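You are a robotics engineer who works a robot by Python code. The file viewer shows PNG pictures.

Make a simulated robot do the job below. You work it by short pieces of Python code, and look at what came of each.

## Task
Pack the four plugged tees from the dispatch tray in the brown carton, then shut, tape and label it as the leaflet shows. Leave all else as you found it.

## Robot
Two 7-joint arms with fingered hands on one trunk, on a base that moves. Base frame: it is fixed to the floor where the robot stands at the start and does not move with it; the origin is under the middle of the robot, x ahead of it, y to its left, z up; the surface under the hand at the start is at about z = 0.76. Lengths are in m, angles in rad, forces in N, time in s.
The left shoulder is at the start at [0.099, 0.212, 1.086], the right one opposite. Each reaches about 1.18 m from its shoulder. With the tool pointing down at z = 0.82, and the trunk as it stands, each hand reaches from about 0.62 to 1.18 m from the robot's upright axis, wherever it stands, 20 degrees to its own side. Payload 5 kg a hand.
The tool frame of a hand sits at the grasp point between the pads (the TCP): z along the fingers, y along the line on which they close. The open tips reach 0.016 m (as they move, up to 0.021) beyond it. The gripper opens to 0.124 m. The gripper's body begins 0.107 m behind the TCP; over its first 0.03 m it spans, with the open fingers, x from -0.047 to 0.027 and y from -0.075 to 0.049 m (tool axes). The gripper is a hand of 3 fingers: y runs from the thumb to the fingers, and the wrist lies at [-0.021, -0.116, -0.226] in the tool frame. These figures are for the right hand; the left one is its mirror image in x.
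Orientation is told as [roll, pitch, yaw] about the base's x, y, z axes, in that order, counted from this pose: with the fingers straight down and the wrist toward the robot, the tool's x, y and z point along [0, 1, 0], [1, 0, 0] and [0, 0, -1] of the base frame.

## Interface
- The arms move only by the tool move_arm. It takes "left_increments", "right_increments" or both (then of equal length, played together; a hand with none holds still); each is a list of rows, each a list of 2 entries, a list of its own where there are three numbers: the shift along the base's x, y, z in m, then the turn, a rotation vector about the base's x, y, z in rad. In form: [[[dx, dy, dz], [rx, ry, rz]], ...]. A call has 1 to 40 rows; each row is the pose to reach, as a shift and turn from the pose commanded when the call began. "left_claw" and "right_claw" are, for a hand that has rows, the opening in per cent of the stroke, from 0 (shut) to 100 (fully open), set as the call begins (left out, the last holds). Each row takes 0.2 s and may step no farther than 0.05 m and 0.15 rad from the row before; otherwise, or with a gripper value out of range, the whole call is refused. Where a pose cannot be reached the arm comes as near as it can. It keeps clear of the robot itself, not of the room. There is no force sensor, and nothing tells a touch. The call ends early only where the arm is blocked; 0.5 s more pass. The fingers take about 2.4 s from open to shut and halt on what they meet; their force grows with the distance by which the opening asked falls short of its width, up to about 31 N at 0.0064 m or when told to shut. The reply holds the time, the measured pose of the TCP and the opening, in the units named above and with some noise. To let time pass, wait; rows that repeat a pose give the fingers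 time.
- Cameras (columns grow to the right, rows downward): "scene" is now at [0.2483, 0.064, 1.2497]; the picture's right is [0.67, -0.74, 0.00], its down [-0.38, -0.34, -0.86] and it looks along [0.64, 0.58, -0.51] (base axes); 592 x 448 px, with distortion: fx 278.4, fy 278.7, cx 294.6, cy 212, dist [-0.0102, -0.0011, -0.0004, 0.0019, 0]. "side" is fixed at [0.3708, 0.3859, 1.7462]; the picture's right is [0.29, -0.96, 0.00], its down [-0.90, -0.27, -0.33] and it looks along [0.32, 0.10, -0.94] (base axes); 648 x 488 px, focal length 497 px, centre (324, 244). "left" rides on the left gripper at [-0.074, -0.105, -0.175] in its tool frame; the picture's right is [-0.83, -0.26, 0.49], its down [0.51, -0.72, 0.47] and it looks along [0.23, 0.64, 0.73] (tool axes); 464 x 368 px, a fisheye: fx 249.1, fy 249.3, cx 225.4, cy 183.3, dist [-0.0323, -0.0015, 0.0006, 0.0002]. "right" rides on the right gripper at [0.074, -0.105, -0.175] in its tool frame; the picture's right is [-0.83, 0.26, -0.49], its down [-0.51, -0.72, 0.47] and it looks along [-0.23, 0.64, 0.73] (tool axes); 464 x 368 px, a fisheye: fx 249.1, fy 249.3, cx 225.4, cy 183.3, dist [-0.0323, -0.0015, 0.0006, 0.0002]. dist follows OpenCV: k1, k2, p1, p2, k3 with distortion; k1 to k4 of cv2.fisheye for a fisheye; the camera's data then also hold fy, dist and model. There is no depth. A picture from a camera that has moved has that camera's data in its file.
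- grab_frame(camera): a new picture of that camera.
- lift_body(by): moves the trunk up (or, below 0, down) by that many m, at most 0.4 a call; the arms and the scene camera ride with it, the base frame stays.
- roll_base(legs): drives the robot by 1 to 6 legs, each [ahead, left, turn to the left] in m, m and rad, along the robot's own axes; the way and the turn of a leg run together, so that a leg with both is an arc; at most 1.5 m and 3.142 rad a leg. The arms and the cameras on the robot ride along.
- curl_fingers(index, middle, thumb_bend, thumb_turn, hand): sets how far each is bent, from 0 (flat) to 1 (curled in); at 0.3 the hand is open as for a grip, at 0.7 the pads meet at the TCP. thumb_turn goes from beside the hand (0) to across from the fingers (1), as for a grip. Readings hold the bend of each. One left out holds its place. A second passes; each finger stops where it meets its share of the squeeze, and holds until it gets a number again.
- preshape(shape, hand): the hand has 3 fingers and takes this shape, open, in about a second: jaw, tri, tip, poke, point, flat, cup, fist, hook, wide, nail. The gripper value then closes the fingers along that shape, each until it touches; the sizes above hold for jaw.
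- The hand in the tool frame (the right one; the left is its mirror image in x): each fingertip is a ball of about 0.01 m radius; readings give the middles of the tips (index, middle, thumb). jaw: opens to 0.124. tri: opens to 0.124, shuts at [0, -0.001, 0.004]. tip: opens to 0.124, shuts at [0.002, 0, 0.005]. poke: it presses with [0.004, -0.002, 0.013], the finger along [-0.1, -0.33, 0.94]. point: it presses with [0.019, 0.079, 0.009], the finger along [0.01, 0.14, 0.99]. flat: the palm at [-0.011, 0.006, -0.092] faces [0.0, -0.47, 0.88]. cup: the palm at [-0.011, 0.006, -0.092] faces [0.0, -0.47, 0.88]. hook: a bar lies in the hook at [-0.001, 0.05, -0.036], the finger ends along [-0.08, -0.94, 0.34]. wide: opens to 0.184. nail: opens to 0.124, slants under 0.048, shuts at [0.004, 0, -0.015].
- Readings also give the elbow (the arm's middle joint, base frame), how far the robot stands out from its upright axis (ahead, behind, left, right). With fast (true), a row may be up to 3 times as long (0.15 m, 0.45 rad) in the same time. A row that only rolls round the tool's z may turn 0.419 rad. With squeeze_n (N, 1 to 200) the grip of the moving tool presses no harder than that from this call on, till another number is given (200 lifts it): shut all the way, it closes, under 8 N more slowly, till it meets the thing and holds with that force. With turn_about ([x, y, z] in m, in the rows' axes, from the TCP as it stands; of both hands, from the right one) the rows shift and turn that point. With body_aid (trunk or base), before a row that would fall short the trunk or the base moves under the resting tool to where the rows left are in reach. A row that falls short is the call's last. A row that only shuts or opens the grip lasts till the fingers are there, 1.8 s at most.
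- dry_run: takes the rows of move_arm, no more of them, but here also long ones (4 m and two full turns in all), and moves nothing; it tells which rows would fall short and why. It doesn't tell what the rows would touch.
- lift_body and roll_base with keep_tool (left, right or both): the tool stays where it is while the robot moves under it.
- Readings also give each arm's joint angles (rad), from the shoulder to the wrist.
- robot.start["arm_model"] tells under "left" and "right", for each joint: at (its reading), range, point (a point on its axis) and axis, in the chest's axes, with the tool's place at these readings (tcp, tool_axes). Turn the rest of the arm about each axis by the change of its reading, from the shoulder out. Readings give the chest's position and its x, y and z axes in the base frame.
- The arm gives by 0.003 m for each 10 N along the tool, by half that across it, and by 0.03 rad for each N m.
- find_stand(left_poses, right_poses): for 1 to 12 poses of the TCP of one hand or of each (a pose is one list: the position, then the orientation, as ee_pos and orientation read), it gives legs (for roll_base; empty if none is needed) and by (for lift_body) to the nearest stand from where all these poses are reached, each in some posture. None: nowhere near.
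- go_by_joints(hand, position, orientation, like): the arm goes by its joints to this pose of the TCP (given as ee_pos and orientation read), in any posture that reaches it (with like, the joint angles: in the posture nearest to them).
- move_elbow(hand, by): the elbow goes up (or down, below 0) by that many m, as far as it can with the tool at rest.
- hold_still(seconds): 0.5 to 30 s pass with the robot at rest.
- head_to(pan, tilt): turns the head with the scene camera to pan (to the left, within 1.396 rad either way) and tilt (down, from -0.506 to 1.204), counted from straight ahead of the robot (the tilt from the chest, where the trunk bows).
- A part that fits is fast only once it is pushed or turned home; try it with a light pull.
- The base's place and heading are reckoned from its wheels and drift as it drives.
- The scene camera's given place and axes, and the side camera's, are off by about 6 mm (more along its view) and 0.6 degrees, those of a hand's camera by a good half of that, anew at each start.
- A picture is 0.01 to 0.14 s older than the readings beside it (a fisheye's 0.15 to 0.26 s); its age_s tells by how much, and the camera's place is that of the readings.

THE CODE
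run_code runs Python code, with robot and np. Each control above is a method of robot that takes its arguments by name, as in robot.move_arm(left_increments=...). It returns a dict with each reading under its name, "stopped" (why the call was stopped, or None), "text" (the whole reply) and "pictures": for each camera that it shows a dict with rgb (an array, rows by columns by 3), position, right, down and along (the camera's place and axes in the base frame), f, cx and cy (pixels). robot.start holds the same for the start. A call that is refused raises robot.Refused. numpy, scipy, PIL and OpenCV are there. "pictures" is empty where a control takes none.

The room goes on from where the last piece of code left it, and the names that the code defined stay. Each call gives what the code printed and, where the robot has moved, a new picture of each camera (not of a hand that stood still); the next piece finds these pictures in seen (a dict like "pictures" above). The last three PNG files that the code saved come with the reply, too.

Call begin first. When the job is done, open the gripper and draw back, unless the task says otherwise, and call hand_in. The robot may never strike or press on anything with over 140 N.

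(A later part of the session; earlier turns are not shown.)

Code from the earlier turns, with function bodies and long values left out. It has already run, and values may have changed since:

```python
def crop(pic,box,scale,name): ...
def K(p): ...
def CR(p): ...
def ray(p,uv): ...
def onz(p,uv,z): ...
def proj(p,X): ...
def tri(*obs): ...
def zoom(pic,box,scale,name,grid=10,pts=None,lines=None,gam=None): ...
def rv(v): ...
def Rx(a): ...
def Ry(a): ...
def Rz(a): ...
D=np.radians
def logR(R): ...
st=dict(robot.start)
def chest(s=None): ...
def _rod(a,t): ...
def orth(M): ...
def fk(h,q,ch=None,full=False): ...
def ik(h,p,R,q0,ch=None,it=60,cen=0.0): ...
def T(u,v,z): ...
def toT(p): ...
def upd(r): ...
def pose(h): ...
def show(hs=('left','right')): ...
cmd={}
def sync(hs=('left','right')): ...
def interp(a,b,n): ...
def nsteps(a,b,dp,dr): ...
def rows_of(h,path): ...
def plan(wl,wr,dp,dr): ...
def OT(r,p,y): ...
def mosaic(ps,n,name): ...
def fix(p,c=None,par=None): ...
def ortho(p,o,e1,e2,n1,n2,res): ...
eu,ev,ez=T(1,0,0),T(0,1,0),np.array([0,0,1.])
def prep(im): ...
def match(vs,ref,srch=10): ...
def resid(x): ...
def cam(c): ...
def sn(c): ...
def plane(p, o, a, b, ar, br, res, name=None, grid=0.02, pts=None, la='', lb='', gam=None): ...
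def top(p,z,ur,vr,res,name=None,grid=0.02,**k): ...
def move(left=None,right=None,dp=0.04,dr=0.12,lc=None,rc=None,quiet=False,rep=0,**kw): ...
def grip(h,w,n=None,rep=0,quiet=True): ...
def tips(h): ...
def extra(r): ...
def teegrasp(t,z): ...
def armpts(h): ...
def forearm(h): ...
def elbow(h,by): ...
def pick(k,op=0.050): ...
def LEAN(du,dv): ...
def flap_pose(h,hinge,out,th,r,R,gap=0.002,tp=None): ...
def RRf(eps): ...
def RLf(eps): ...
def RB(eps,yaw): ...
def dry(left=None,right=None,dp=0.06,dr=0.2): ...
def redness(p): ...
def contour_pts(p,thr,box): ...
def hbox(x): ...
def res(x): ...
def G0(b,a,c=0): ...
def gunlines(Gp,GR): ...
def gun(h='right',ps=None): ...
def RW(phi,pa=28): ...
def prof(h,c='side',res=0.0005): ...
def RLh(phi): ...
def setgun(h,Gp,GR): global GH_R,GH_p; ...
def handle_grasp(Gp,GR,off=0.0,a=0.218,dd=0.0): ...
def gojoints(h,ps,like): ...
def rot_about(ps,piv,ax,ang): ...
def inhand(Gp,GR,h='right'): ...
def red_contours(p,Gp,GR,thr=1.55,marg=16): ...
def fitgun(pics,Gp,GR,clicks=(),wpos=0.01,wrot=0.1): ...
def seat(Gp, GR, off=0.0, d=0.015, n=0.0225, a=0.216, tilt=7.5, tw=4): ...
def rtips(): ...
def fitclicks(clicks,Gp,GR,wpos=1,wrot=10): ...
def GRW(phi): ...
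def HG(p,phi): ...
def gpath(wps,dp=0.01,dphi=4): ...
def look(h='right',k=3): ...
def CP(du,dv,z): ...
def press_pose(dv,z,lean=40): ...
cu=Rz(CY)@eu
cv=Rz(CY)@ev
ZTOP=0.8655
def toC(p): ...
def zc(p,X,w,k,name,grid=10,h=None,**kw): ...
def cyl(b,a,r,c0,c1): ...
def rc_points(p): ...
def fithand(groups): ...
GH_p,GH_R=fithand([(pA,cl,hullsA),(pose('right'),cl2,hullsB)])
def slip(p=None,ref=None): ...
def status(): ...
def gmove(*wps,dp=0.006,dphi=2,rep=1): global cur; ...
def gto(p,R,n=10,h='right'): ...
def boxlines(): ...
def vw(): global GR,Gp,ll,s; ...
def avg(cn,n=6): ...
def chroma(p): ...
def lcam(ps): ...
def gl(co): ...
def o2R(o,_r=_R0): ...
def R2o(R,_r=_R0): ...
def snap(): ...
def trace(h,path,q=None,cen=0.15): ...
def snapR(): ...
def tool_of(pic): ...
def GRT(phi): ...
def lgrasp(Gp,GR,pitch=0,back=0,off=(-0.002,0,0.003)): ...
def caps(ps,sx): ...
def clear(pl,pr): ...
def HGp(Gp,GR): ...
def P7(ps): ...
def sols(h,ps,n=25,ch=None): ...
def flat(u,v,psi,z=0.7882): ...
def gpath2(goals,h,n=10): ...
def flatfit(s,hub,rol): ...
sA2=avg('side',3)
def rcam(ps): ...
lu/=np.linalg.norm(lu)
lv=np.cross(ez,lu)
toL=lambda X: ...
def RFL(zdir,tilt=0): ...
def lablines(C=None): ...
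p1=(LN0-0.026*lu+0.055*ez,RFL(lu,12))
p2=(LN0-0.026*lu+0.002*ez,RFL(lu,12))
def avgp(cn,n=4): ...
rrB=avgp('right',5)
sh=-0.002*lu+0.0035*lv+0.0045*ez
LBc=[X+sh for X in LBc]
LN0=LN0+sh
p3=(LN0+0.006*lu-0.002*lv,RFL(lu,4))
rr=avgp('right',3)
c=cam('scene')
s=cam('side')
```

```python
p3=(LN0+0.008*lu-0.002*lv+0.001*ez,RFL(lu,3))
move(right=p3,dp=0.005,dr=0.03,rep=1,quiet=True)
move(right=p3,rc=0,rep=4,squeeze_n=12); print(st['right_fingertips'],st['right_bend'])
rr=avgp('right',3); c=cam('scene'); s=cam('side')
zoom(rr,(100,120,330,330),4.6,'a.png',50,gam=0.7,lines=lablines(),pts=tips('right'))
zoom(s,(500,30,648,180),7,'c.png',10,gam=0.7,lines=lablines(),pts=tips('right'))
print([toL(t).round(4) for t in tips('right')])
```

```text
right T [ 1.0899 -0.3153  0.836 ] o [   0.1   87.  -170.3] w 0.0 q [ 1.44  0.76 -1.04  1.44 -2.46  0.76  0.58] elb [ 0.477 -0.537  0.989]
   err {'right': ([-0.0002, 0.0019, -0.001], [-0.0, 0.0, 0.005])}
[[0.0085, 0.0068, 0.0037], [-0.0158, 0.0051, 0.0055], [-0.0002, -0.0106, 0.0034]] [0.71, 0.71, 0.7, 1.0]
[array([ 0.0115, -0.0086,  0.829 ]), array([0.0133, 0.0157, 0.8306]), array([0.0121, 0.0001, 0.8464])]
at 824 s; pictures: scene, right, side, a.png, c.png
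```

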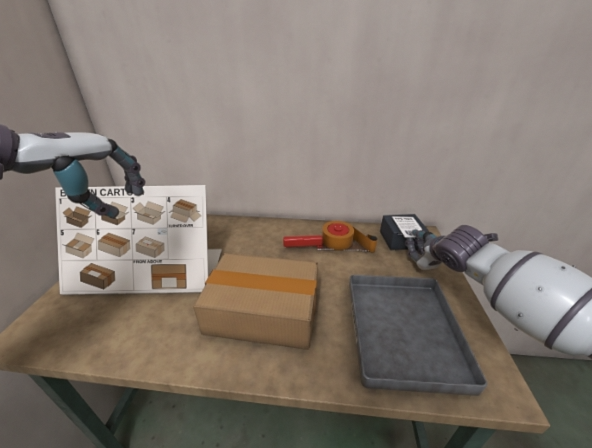

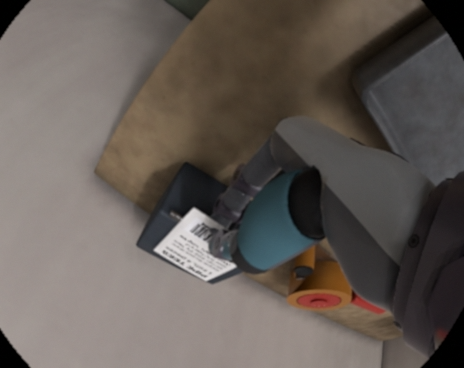

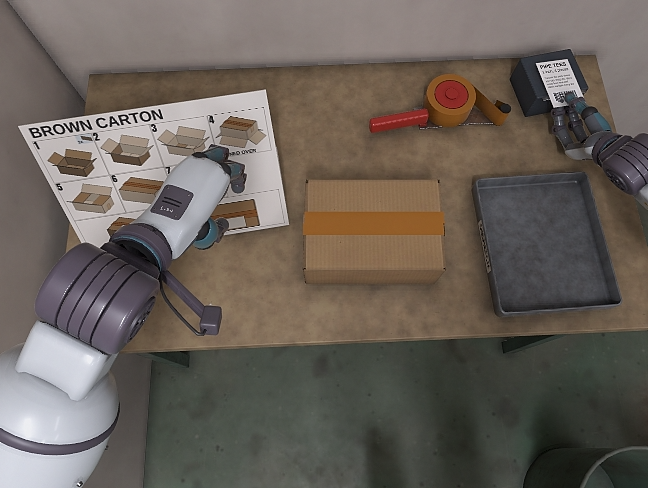

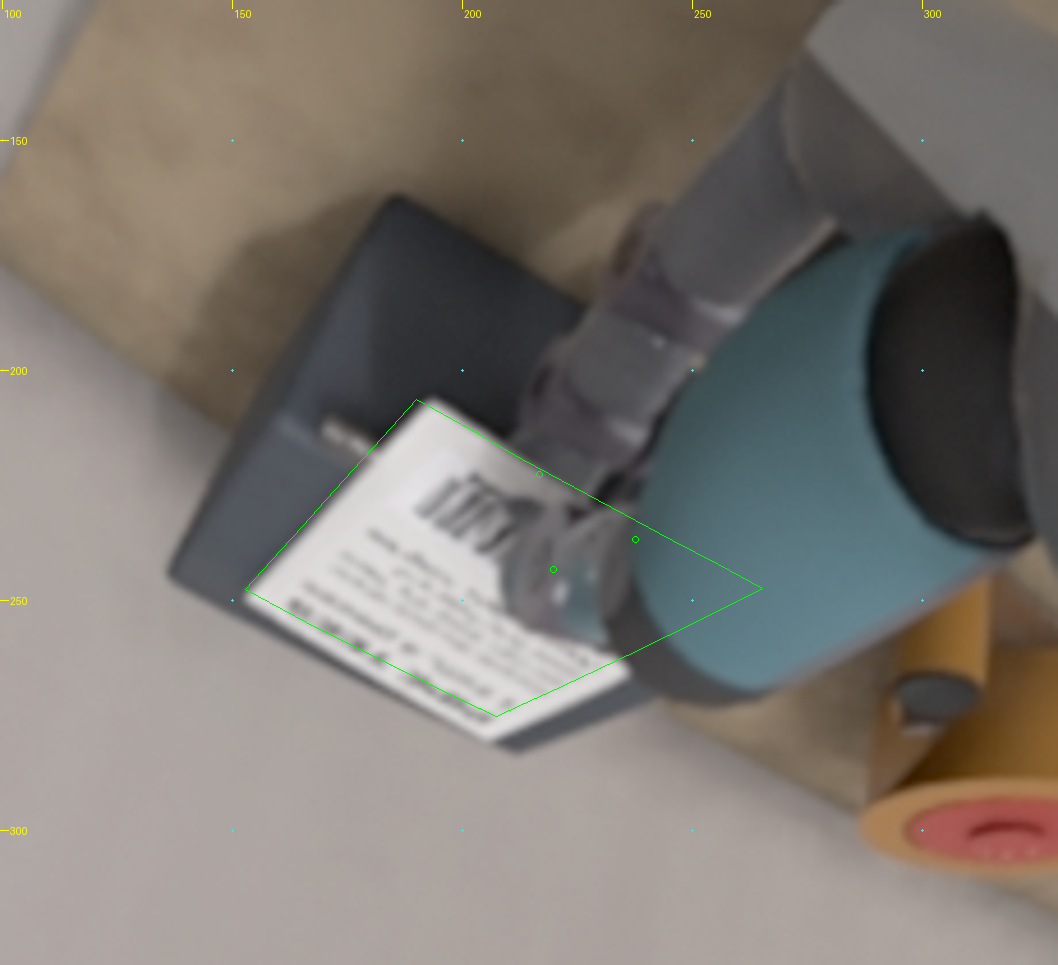

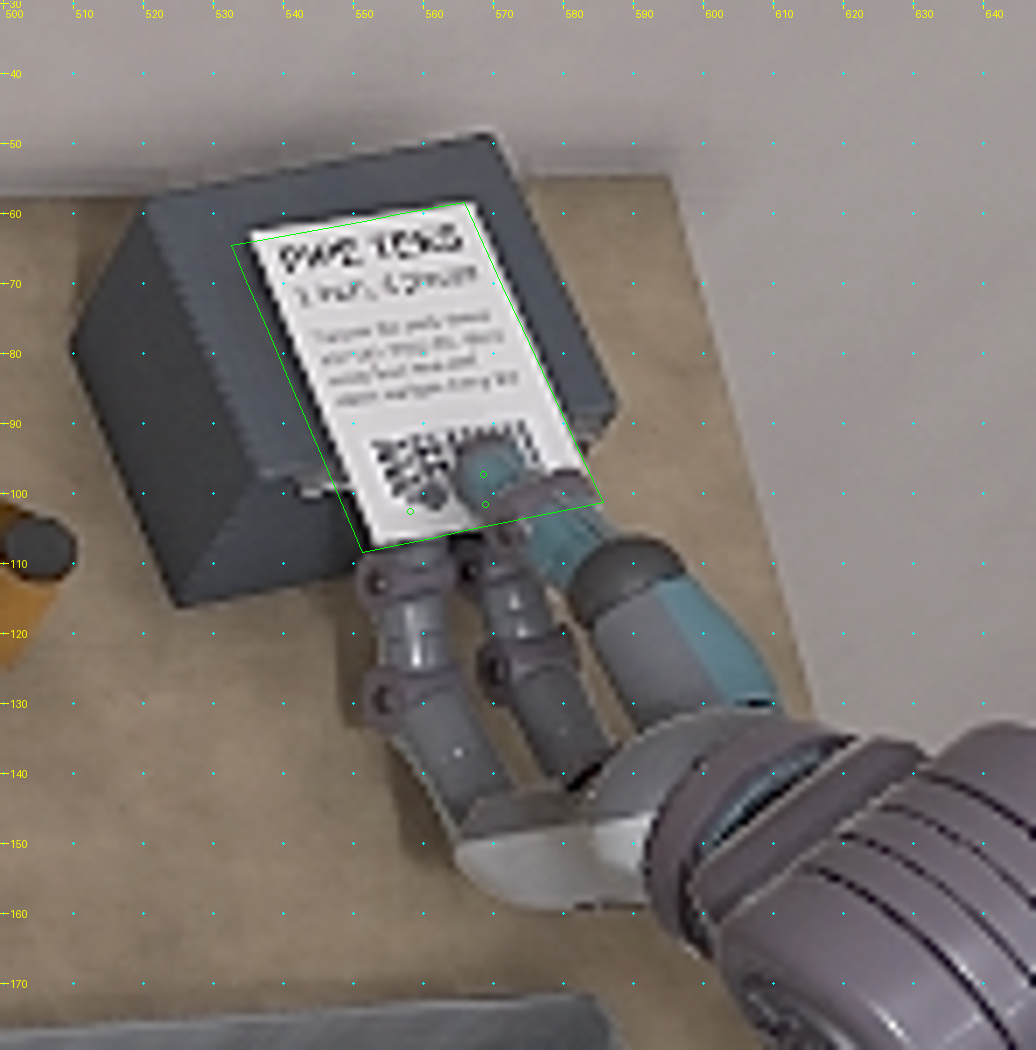

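```python
move(right=[(p3[0]+0.008*ez-0.006*lu,p3[1]),(p3[0]+0.03*ez-0.015*lu,p3[1])],dp=0.004,rep=2); print(st['right_fingertips'])
rr=avgp('right',3); c=cam('scene'); s=cam('side')
zoom(rr,(100,120,330,330),4.6,'a.png',10,gam=0.7)
zoom(s,(500,30,648,180),7,'c.png',10,gam=0.7)
zoom(c,(370,190,470,280),10,'b.png',10,gam=0.7)
```

```text
right T [ 1.0751 -0.3192  0.867 ] o [  -0.1   87.  -170.3] w 0.0 q [ 1.45  0.8  -1.04  1.52 -2.45  0.81  0.6 ] elb [ 0.47  -0.551  1.005]
   err {'right': ([-0.0001, 0.0005, 0.0], [-0.0, 0.0, 0.006])}
[[0.0085, 0.0068, 0.0037], [-0.0158, 0.0051, 0.0055], [-0.0002, -0.0106, 0.0034]]
at 826 s; pictures: scene, right, side, a.png, c.png, b.png
```

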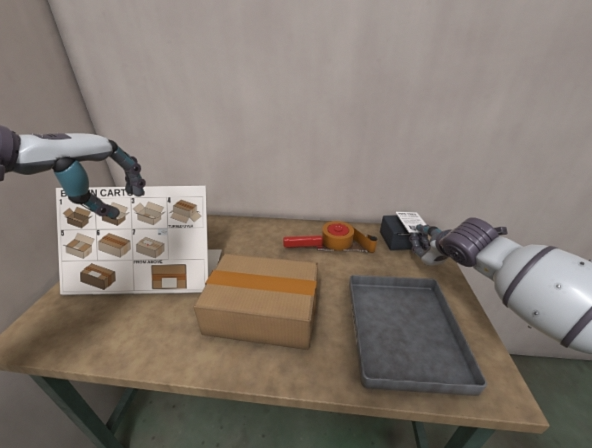

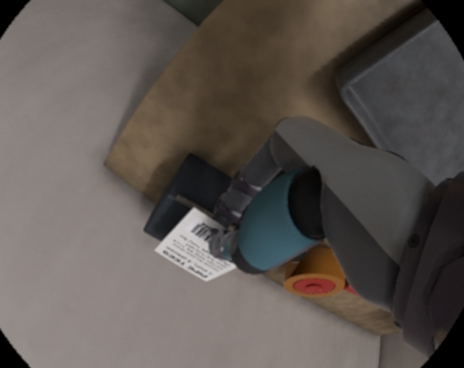

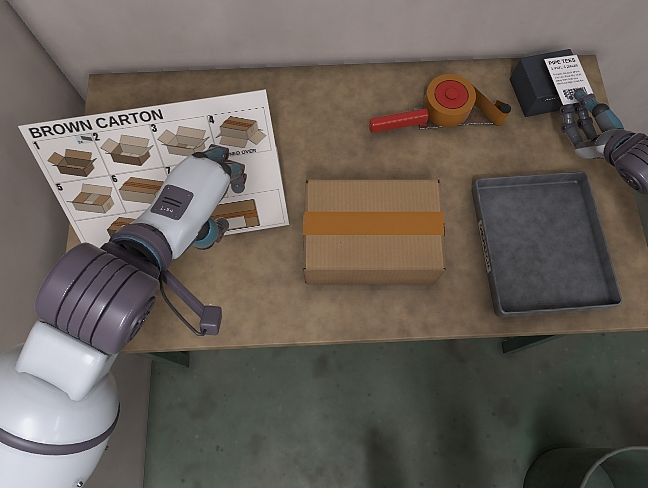

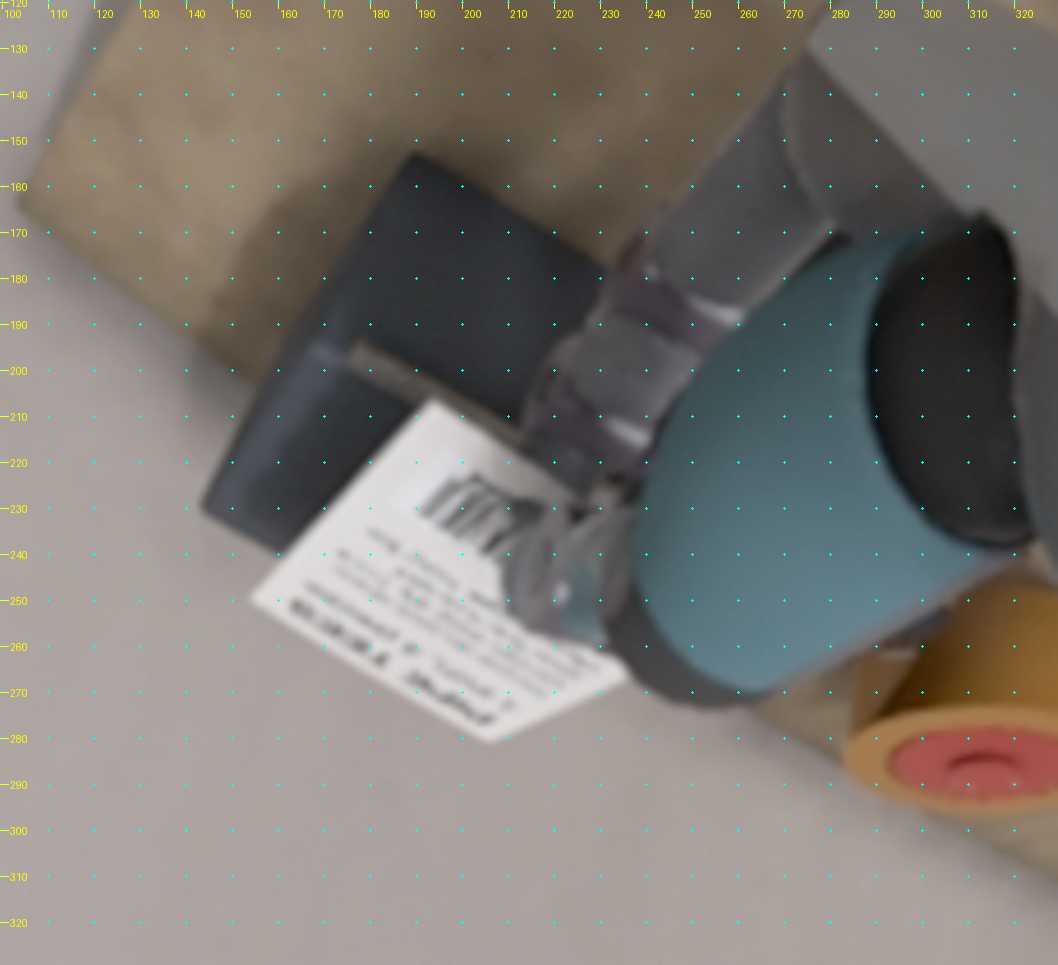

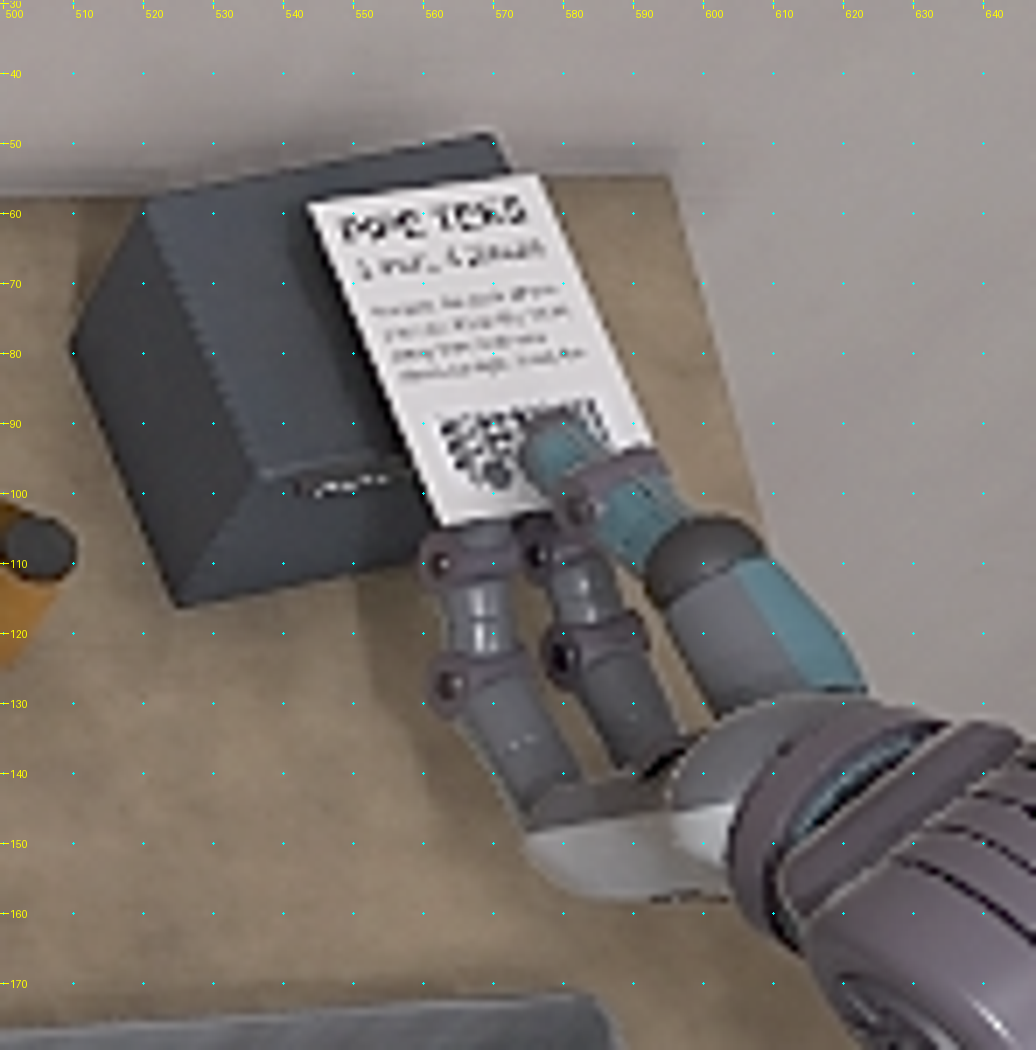

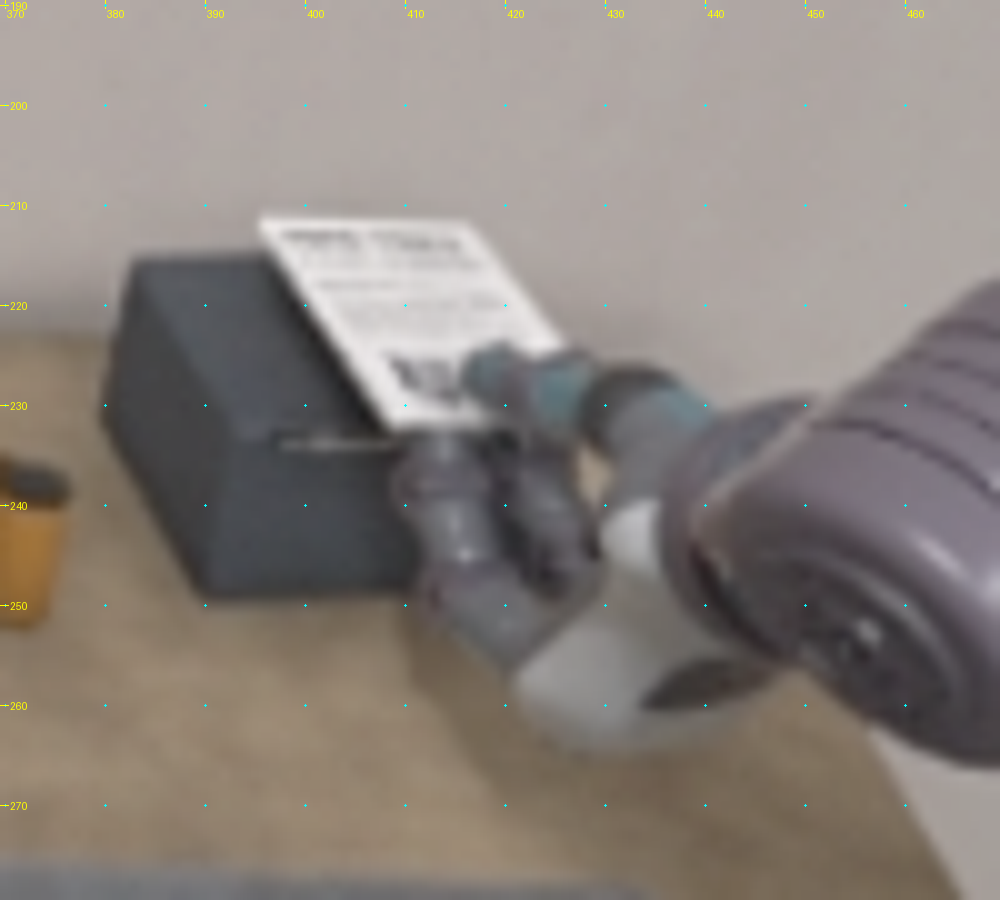

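```python
LL,LW=0.115,0.078
FL,FR,NL,NR=(LL/2,LW/2,0),(LL/2,-LW/2,0),(-LL/2,LW/2,0),(-LL/2,-LW/2,0)
Lp=np.mean(LBc,0)+0.03*ez-0.015*lu; LR=np.column_stack([lu,lv,ez])
Lp,LR=fitclicks([(s,FL,(543.3,58.3)),(s,FR,(576.7,54.3)),(s,NL,(562.3,104.7)),(rr,FR,(153.5,249.7)),(rr,FL,(206.3,281)),(rr,NR,(193.3,206)),(c,FL,(395.3,210.7)),(c,FR,(416.3,211.3)),(c,NL,(408.3,232.4))],Lp,LR)
setgun('right',Lp,LR); print('in hand',GH_p,'\n',GH_R)
def labl(p,R): return [[p+R@np.array(k) for k in(FL,FR,NR,NL,FL)]]
def labpose(du,dv_far,h,tilt):
    x=np.cos(D(tilt))*cv-np.sin(D(tilt))*ez; y=-cu; R=np.column_stack([x,y,np.cross(x,y)])
    return CP(du,dv_far,ZTOP+h)-x*LL/2,R
rlab=rr
w=[(cmd['right'][0]+0.10*ez-0.05*lu,cmd['right'][1]),(T(0.92,-0.15,1.02),RFL(Rz(D(35))@lu,15)),HGp(*labpose(-0.0455,0.0575,0.06,28))]
print(toT(w[-1][0]))
if dry(right=w+[HGp(*labpose(-0.0455,0.0575,0.0,28))]):
    move(right=w,dp=0.03,dr=0.08,rep=2); forearm('right')
    rr=avgp('right',3); c=avgp('scene',2); s=avg('side',2); ll=avgp('left',2); Lp,LR=gun('right')
    zc(s,Lp,70,7,'a.png',10,gam=0.8,lines=labl(Lp,LR)); zc(c,Lp,70,7,'b.png',10,gam=0.8,lines=labl(Lp,LR))
    mosaic([zoom(p,(130,170,270,300),6,None,10,gam=0.8,lines=L_) for p,L_ in((rlab,None),(rr,labl(Lp,LR)))],2,'c.png')
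```

```text
click resid [0.5 0.3 0.4 0.9 0.6 0.1 0.7 0.5 0.7]
roller [ 1.1215 -0.3107  0.8707] a [-0.1551  0.9846  0.0812] c [-0.0132 -0.0842  0.9964]
in hand [-0.0006 -0.0062  0.0468] 
 [[ 0.0159 -0.9966  0.0807]
 [-0.0787 -0.0817 -0.9935]
 [ 0.9968  0.0094 -0.0798]]
[0.7775 0.0936 0.9725]
['every row is in reach']
right T [0.777  0.0959 0.971 ] o [  7.5  57.  -83.8] w 0.0 q [ 1.8   0.52 -1.24  1.9  -1.74  1.46 -0.27] elb [ 0.594 -0.434  1.09 ]
   err {'right': ([-0.0005, 0.0023, -0.0015], [-0.002, -0.007, 0.004])}
right elbow [ 0.593 -0.437  1.088] bulge [ 0.69  -0.214  1.141] wrist [ 0.74  -0.032  1.189]
at 831 s; pictures: scene, right, side, a.png, b.png, c.png
```

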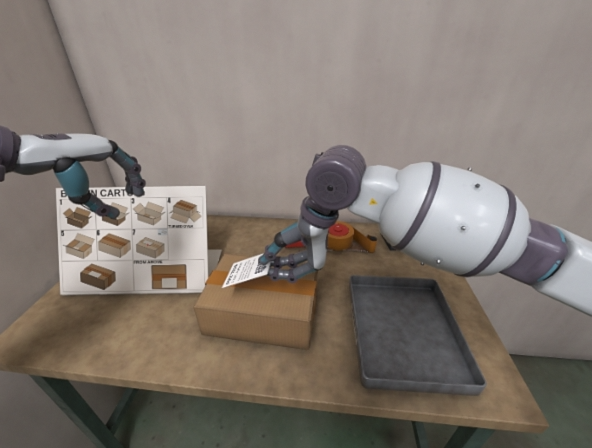

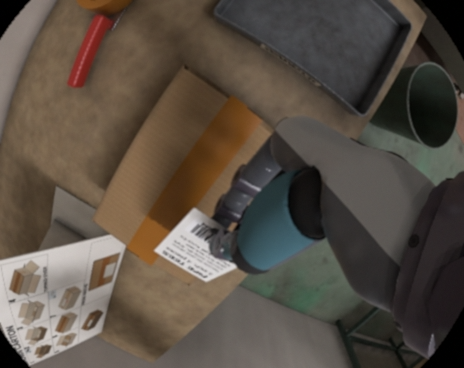

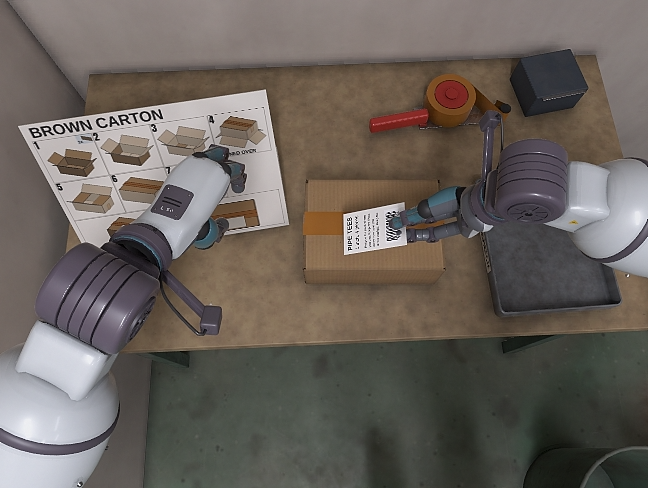

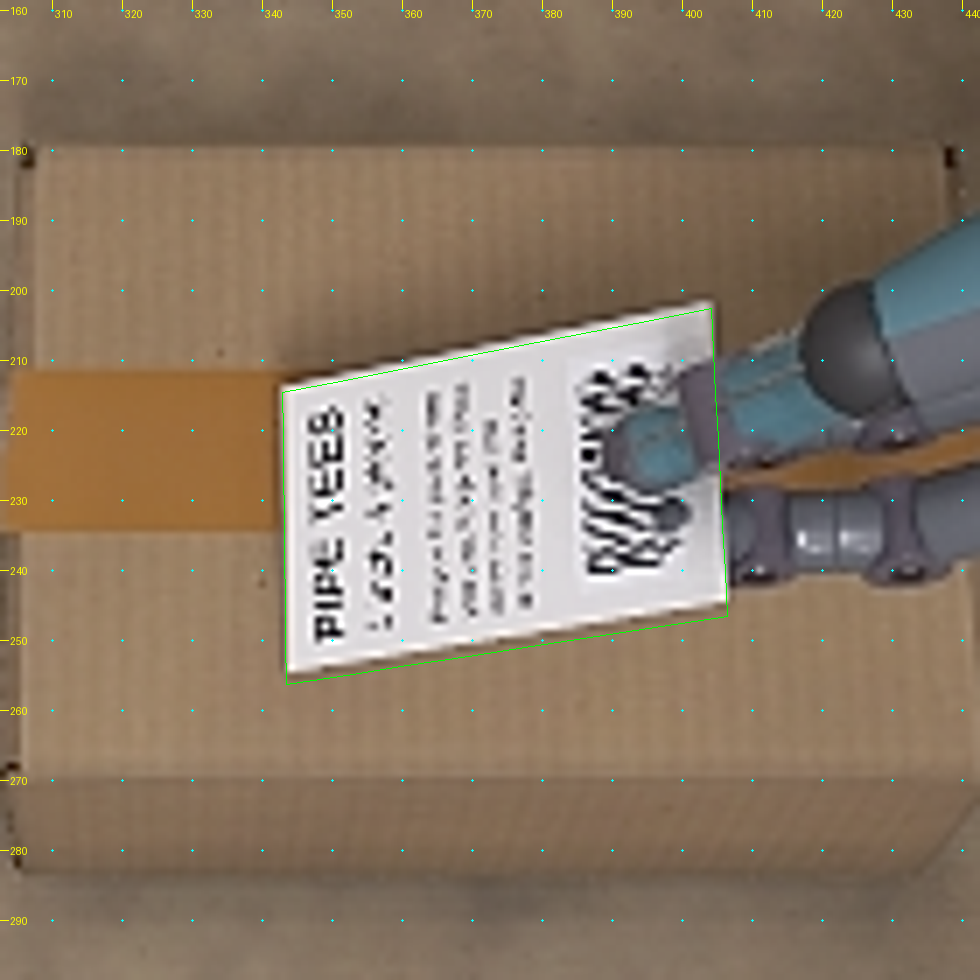

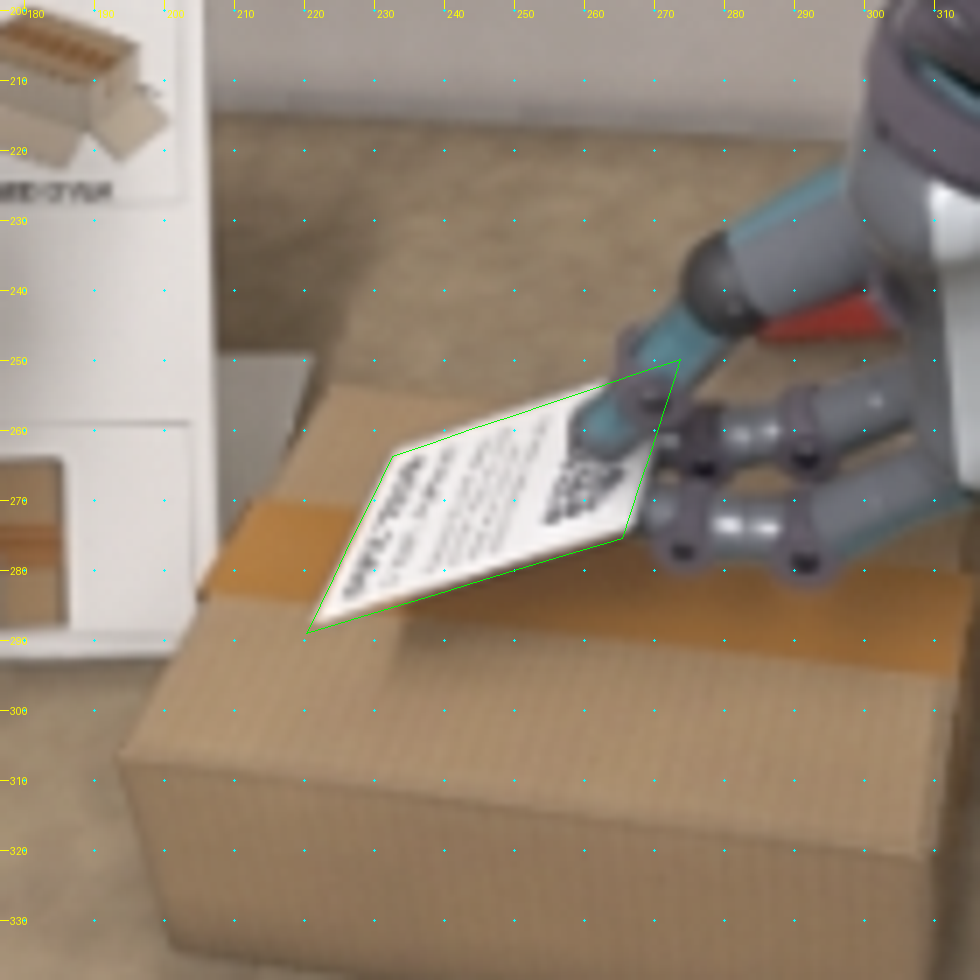

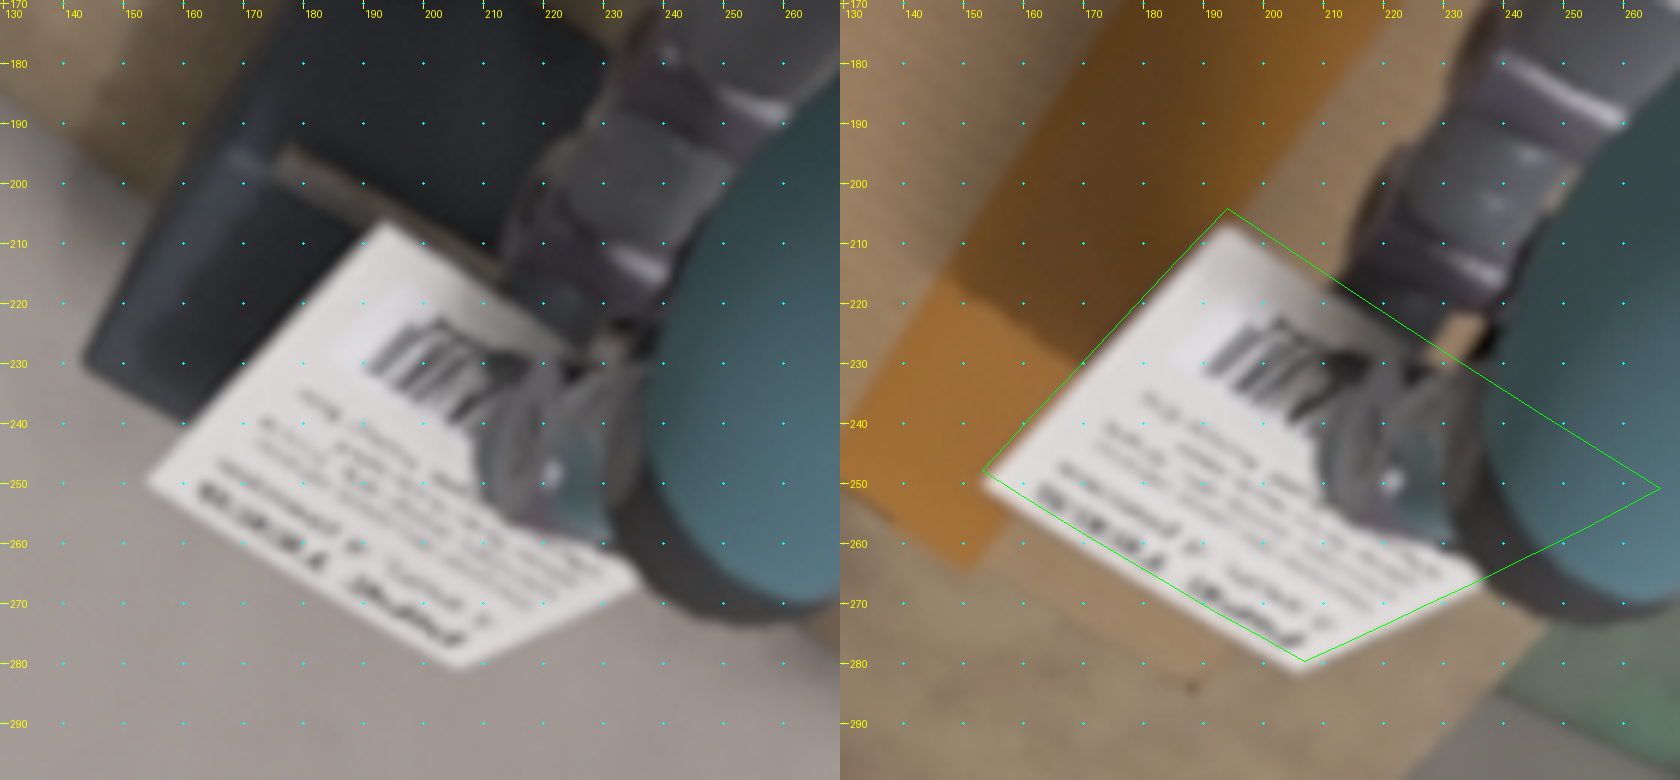

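```python
LL,LW=0.1145,0.0765
FL,FR,NL,NR=(LL/2,LW/2,0),(LL/2,-LW/2,0),(-LL/2,LW/2,0),(-LL/2,-LW/2,0)
Lq,LRq=fitclicks([(s,FR,(342.5,213.5)),(s,FL,(343.2,254.8)),(s,NL,(406.5,244.5)),(s,NR,(404.2,201.3)),(c,FR,(232.5,262.7)),(c,FL,(220.7,288.2)),(c,NL,(265.7,274.8)),(rr,FR,(152.7,250.3)),(rr,FL,(206,281.7)),(rr,NR,(193.3,206.7))],Lp,LR)
print([toC(Lq+LRq@np.array(k)).round(4) for k in(FL,FR,NL,NR)])
pm=[]
for _ in range(3):
    upd(robot.hold_still(seconds=0.5)); pm.append(pose('right'))
pmean=np.mean([q[0] for q in pm],0); Rm=rv(np.mean([logR(q[1]@pm[0][1].T) for q in pm],0))@pm[0][1]
print(toT(pmean-cmd['right'][0]))
GH_p=cmd['right'][1].T@(Lq-cmd['right'][0]); GH_R=cmd['right'][1].T@LRq
for uv in[(307.5,179.3),(437.3,179.5),(305.3,269.5),(441.5,269.5),(303,211.5),(303,234.5)]:
    print(toC(onz(s,uv,ZTOP)).round(4))
move(right=HGp(*labpose(-0.0455,0.0578,0.012,28)),dp=0.01,rep=2)
rr=avgp('right',3); c=avgp('scene',2); s=avg('side',2); ll=avgp('left',2); Lp,LR=gun('right',cmd['right'])
TG=labl(*labpose(-0.0455,0.0578,0,0))
zc(s,Lp,70,7,'a.png',10,gam=0.8,lines=labl(Lp,LR)+TG); zc(c,Lp,70,7,'b.png',10,gam=0.8,lines=labl(Lp,LR)+TG)
zc(ll,Lp,60,8,'c.png',10,gam=0.8,lines=labl(Lp,LR)+TG)
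```

```text
click resid [0.5 0.4 0.7 0.6 0.5 0.9 0.9 0.2 0.6 0.2]
[array([-0.084 ,  0.0594,  0.927 ]), array([-0.0076,  0.0604,  0.9284]), array([-0.0838, -0.0419,  0.9802]), array([-0.0073, -0.041 ,  0.9816])]
[-0.0004  0.0026 -0.0014]
[0.0918 0.1269 0.8655]
[ 0.0917 -0.128   0.8655]
[-0.0925  0.1282  0.8655]
[-0.0918 -0.123   0.8655]
[0.0233 0.1345 0.8655]
[-0.0238  0.1337  0.8655]
right T [0.7746 0.0932 0.9227] o [  5.7  57.1 -86. ] w 0.0 q [ 1.74  0.52 -1.27  1.89 -1.78  1.41 -0.29] elb [ 0.585 -0.441  1.063]
   err {'right': ([-0.0028, 0.0015, -0.0001], [0.002, -0.008, 0.003])}
at 834 s; pictures: scene, right, side, a.png, b.png, c.png
```

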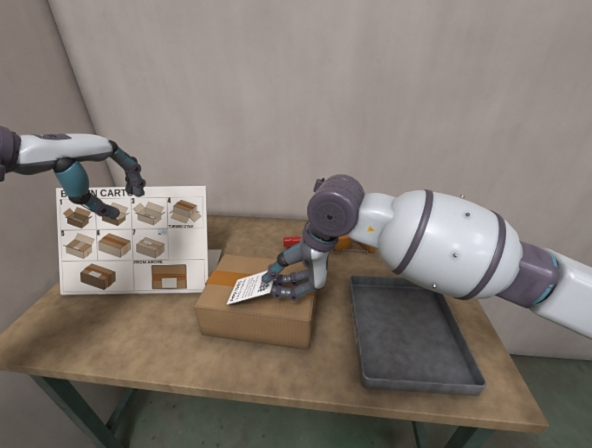

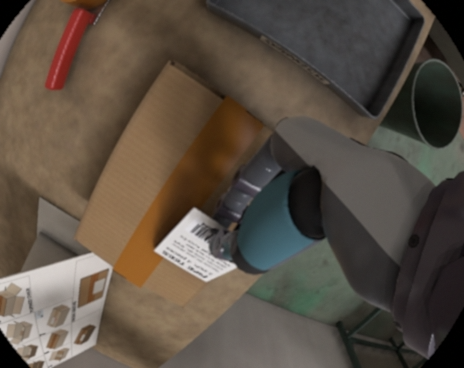

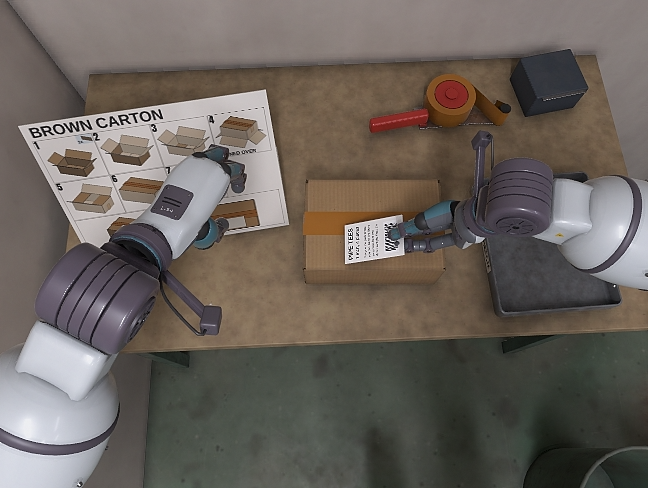

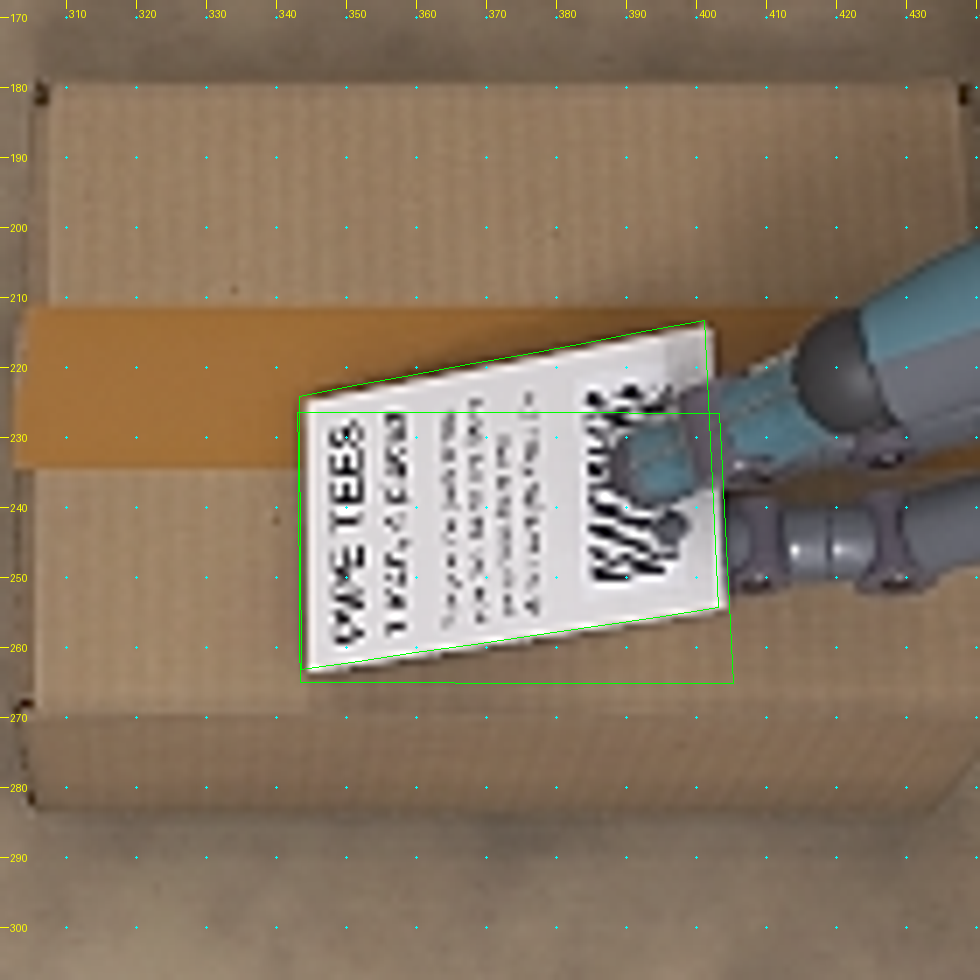

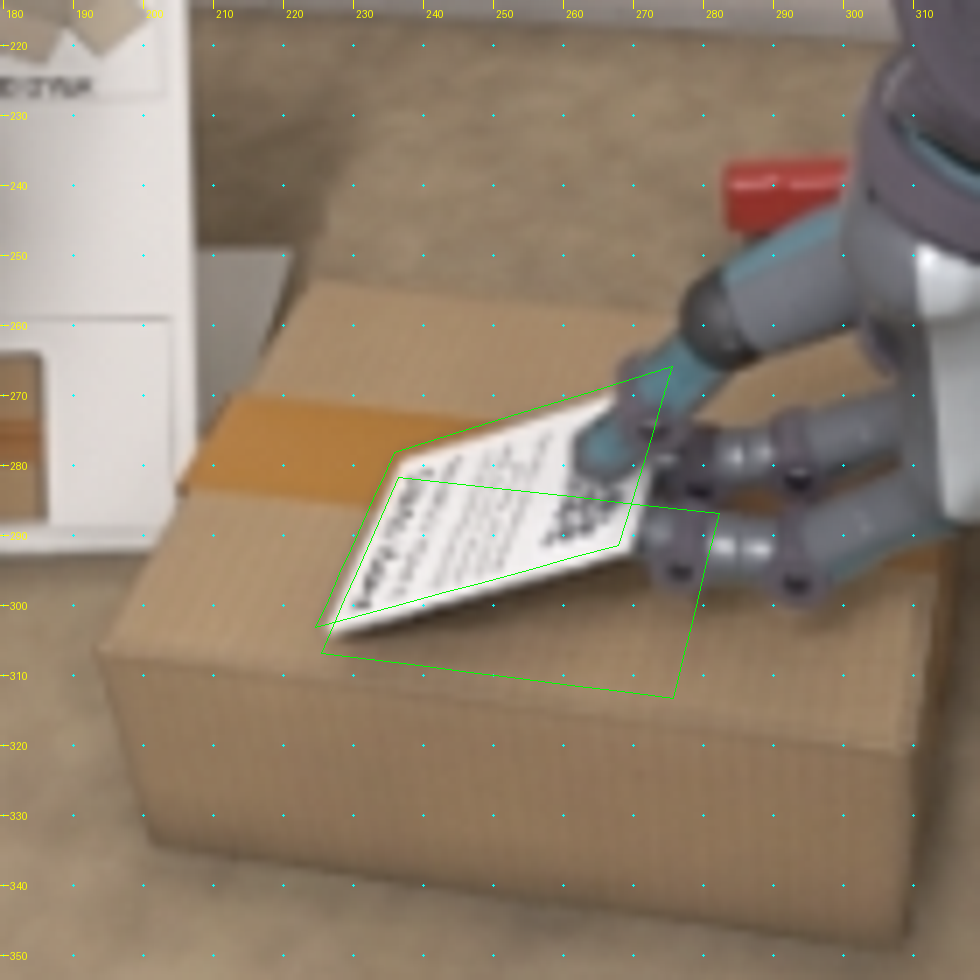

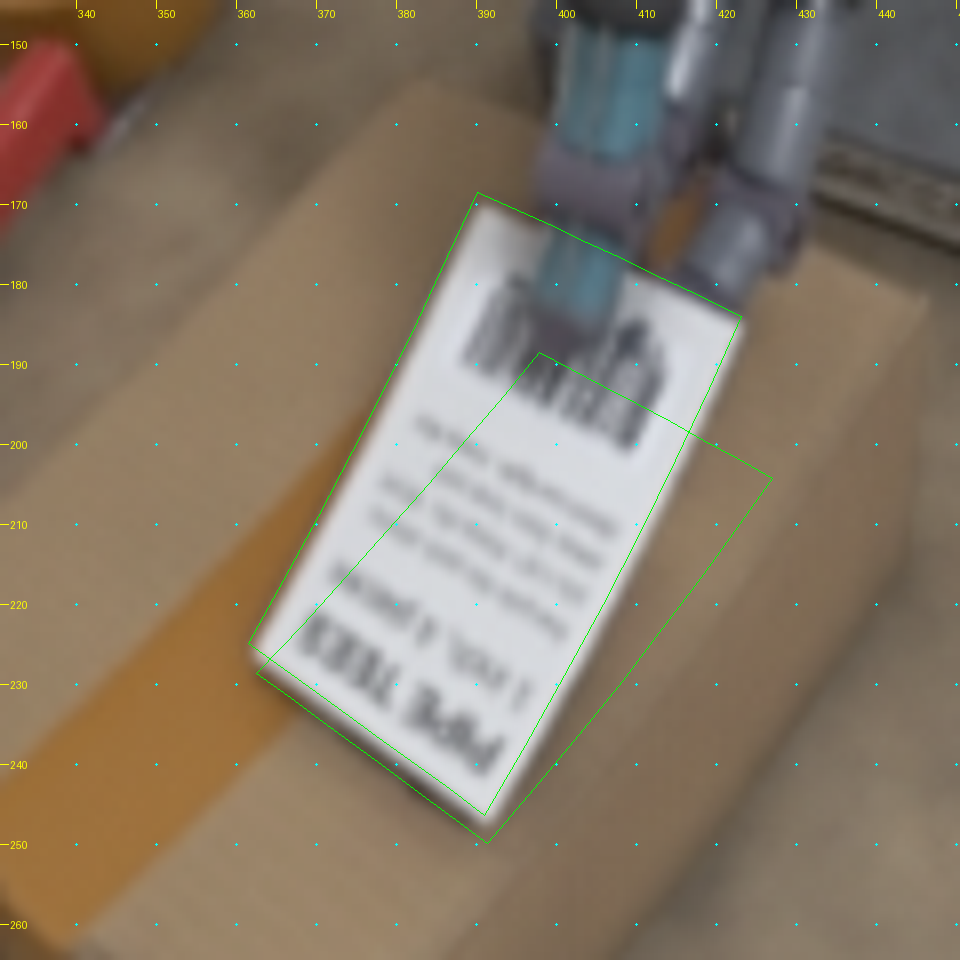

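```python
for a_,b_ in[((428,250.5),(293.5,297.3)),((410,250.5),(276.7,295.3)),((344.2,224.4),(236.3,279.6)),((344.5,263.8),(225.8,304.4))]:
    X,e=tri((s,a_),(c,b_)); print(toC(X).round(4),e)
print(toC(tri((s,(344.2,224.4)),(ll,(361.8,226.3)))[0]),toC(tri((s,(344.5,263.8)),(ll,(391.7,247.8)))[0]))
move(right=HGp(*labpose(-0.0448,0.060,0.005,28)),dp=0.003,rep=2)
def lview():
    global rr,c,s,ll
    rr=avgp('right',2); c=avgp('scene',2); s=avg('side',2); ll=avgp('left',2)
    zoom(s,(320,200,440,280),9,'a.png',10,gam=0.8,lines=TG); zoom(c,(210,250,320,325),9,'b.png',10,gam=0.8,lines=TG)
    mosaic([zoom(ll,(345,160,445,260),8,None,10,gam=0.8,lines=TG),zoom(rr,(130,170,270,300),6,None,10,gam=0.8)],2,'c.png')
lview()
```

```text
[-0.0668 -0.0931  0.9024] [0.3, 0.3]
[-0.0695 -0.0587  0.9073] [0.6, 0.5]
[-0.0068  0.0566  0.873 ] [0.5, 0.4]
[-0.0836  0.0559  0.8734] [0.1, 0.1]
[-0.0038  0.0557  0.8678] [-0.0825  0.0557  0.8688]
right T [0.777  0.096  0.9144] o [  5.7  57.1 -86. ] w 0.0 q [ 1.73  0.52 -1.28  1.88 -1.79  1.41 -0.29] elb [ 0.582 -0.439  1.062]
   err {'right': ([-0.0011, 0.0021, -0.0014], [0.002, -0.008, 0.003])}
at 835 s; pictures: scene, right, side, a.png, b.png, c.png
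```

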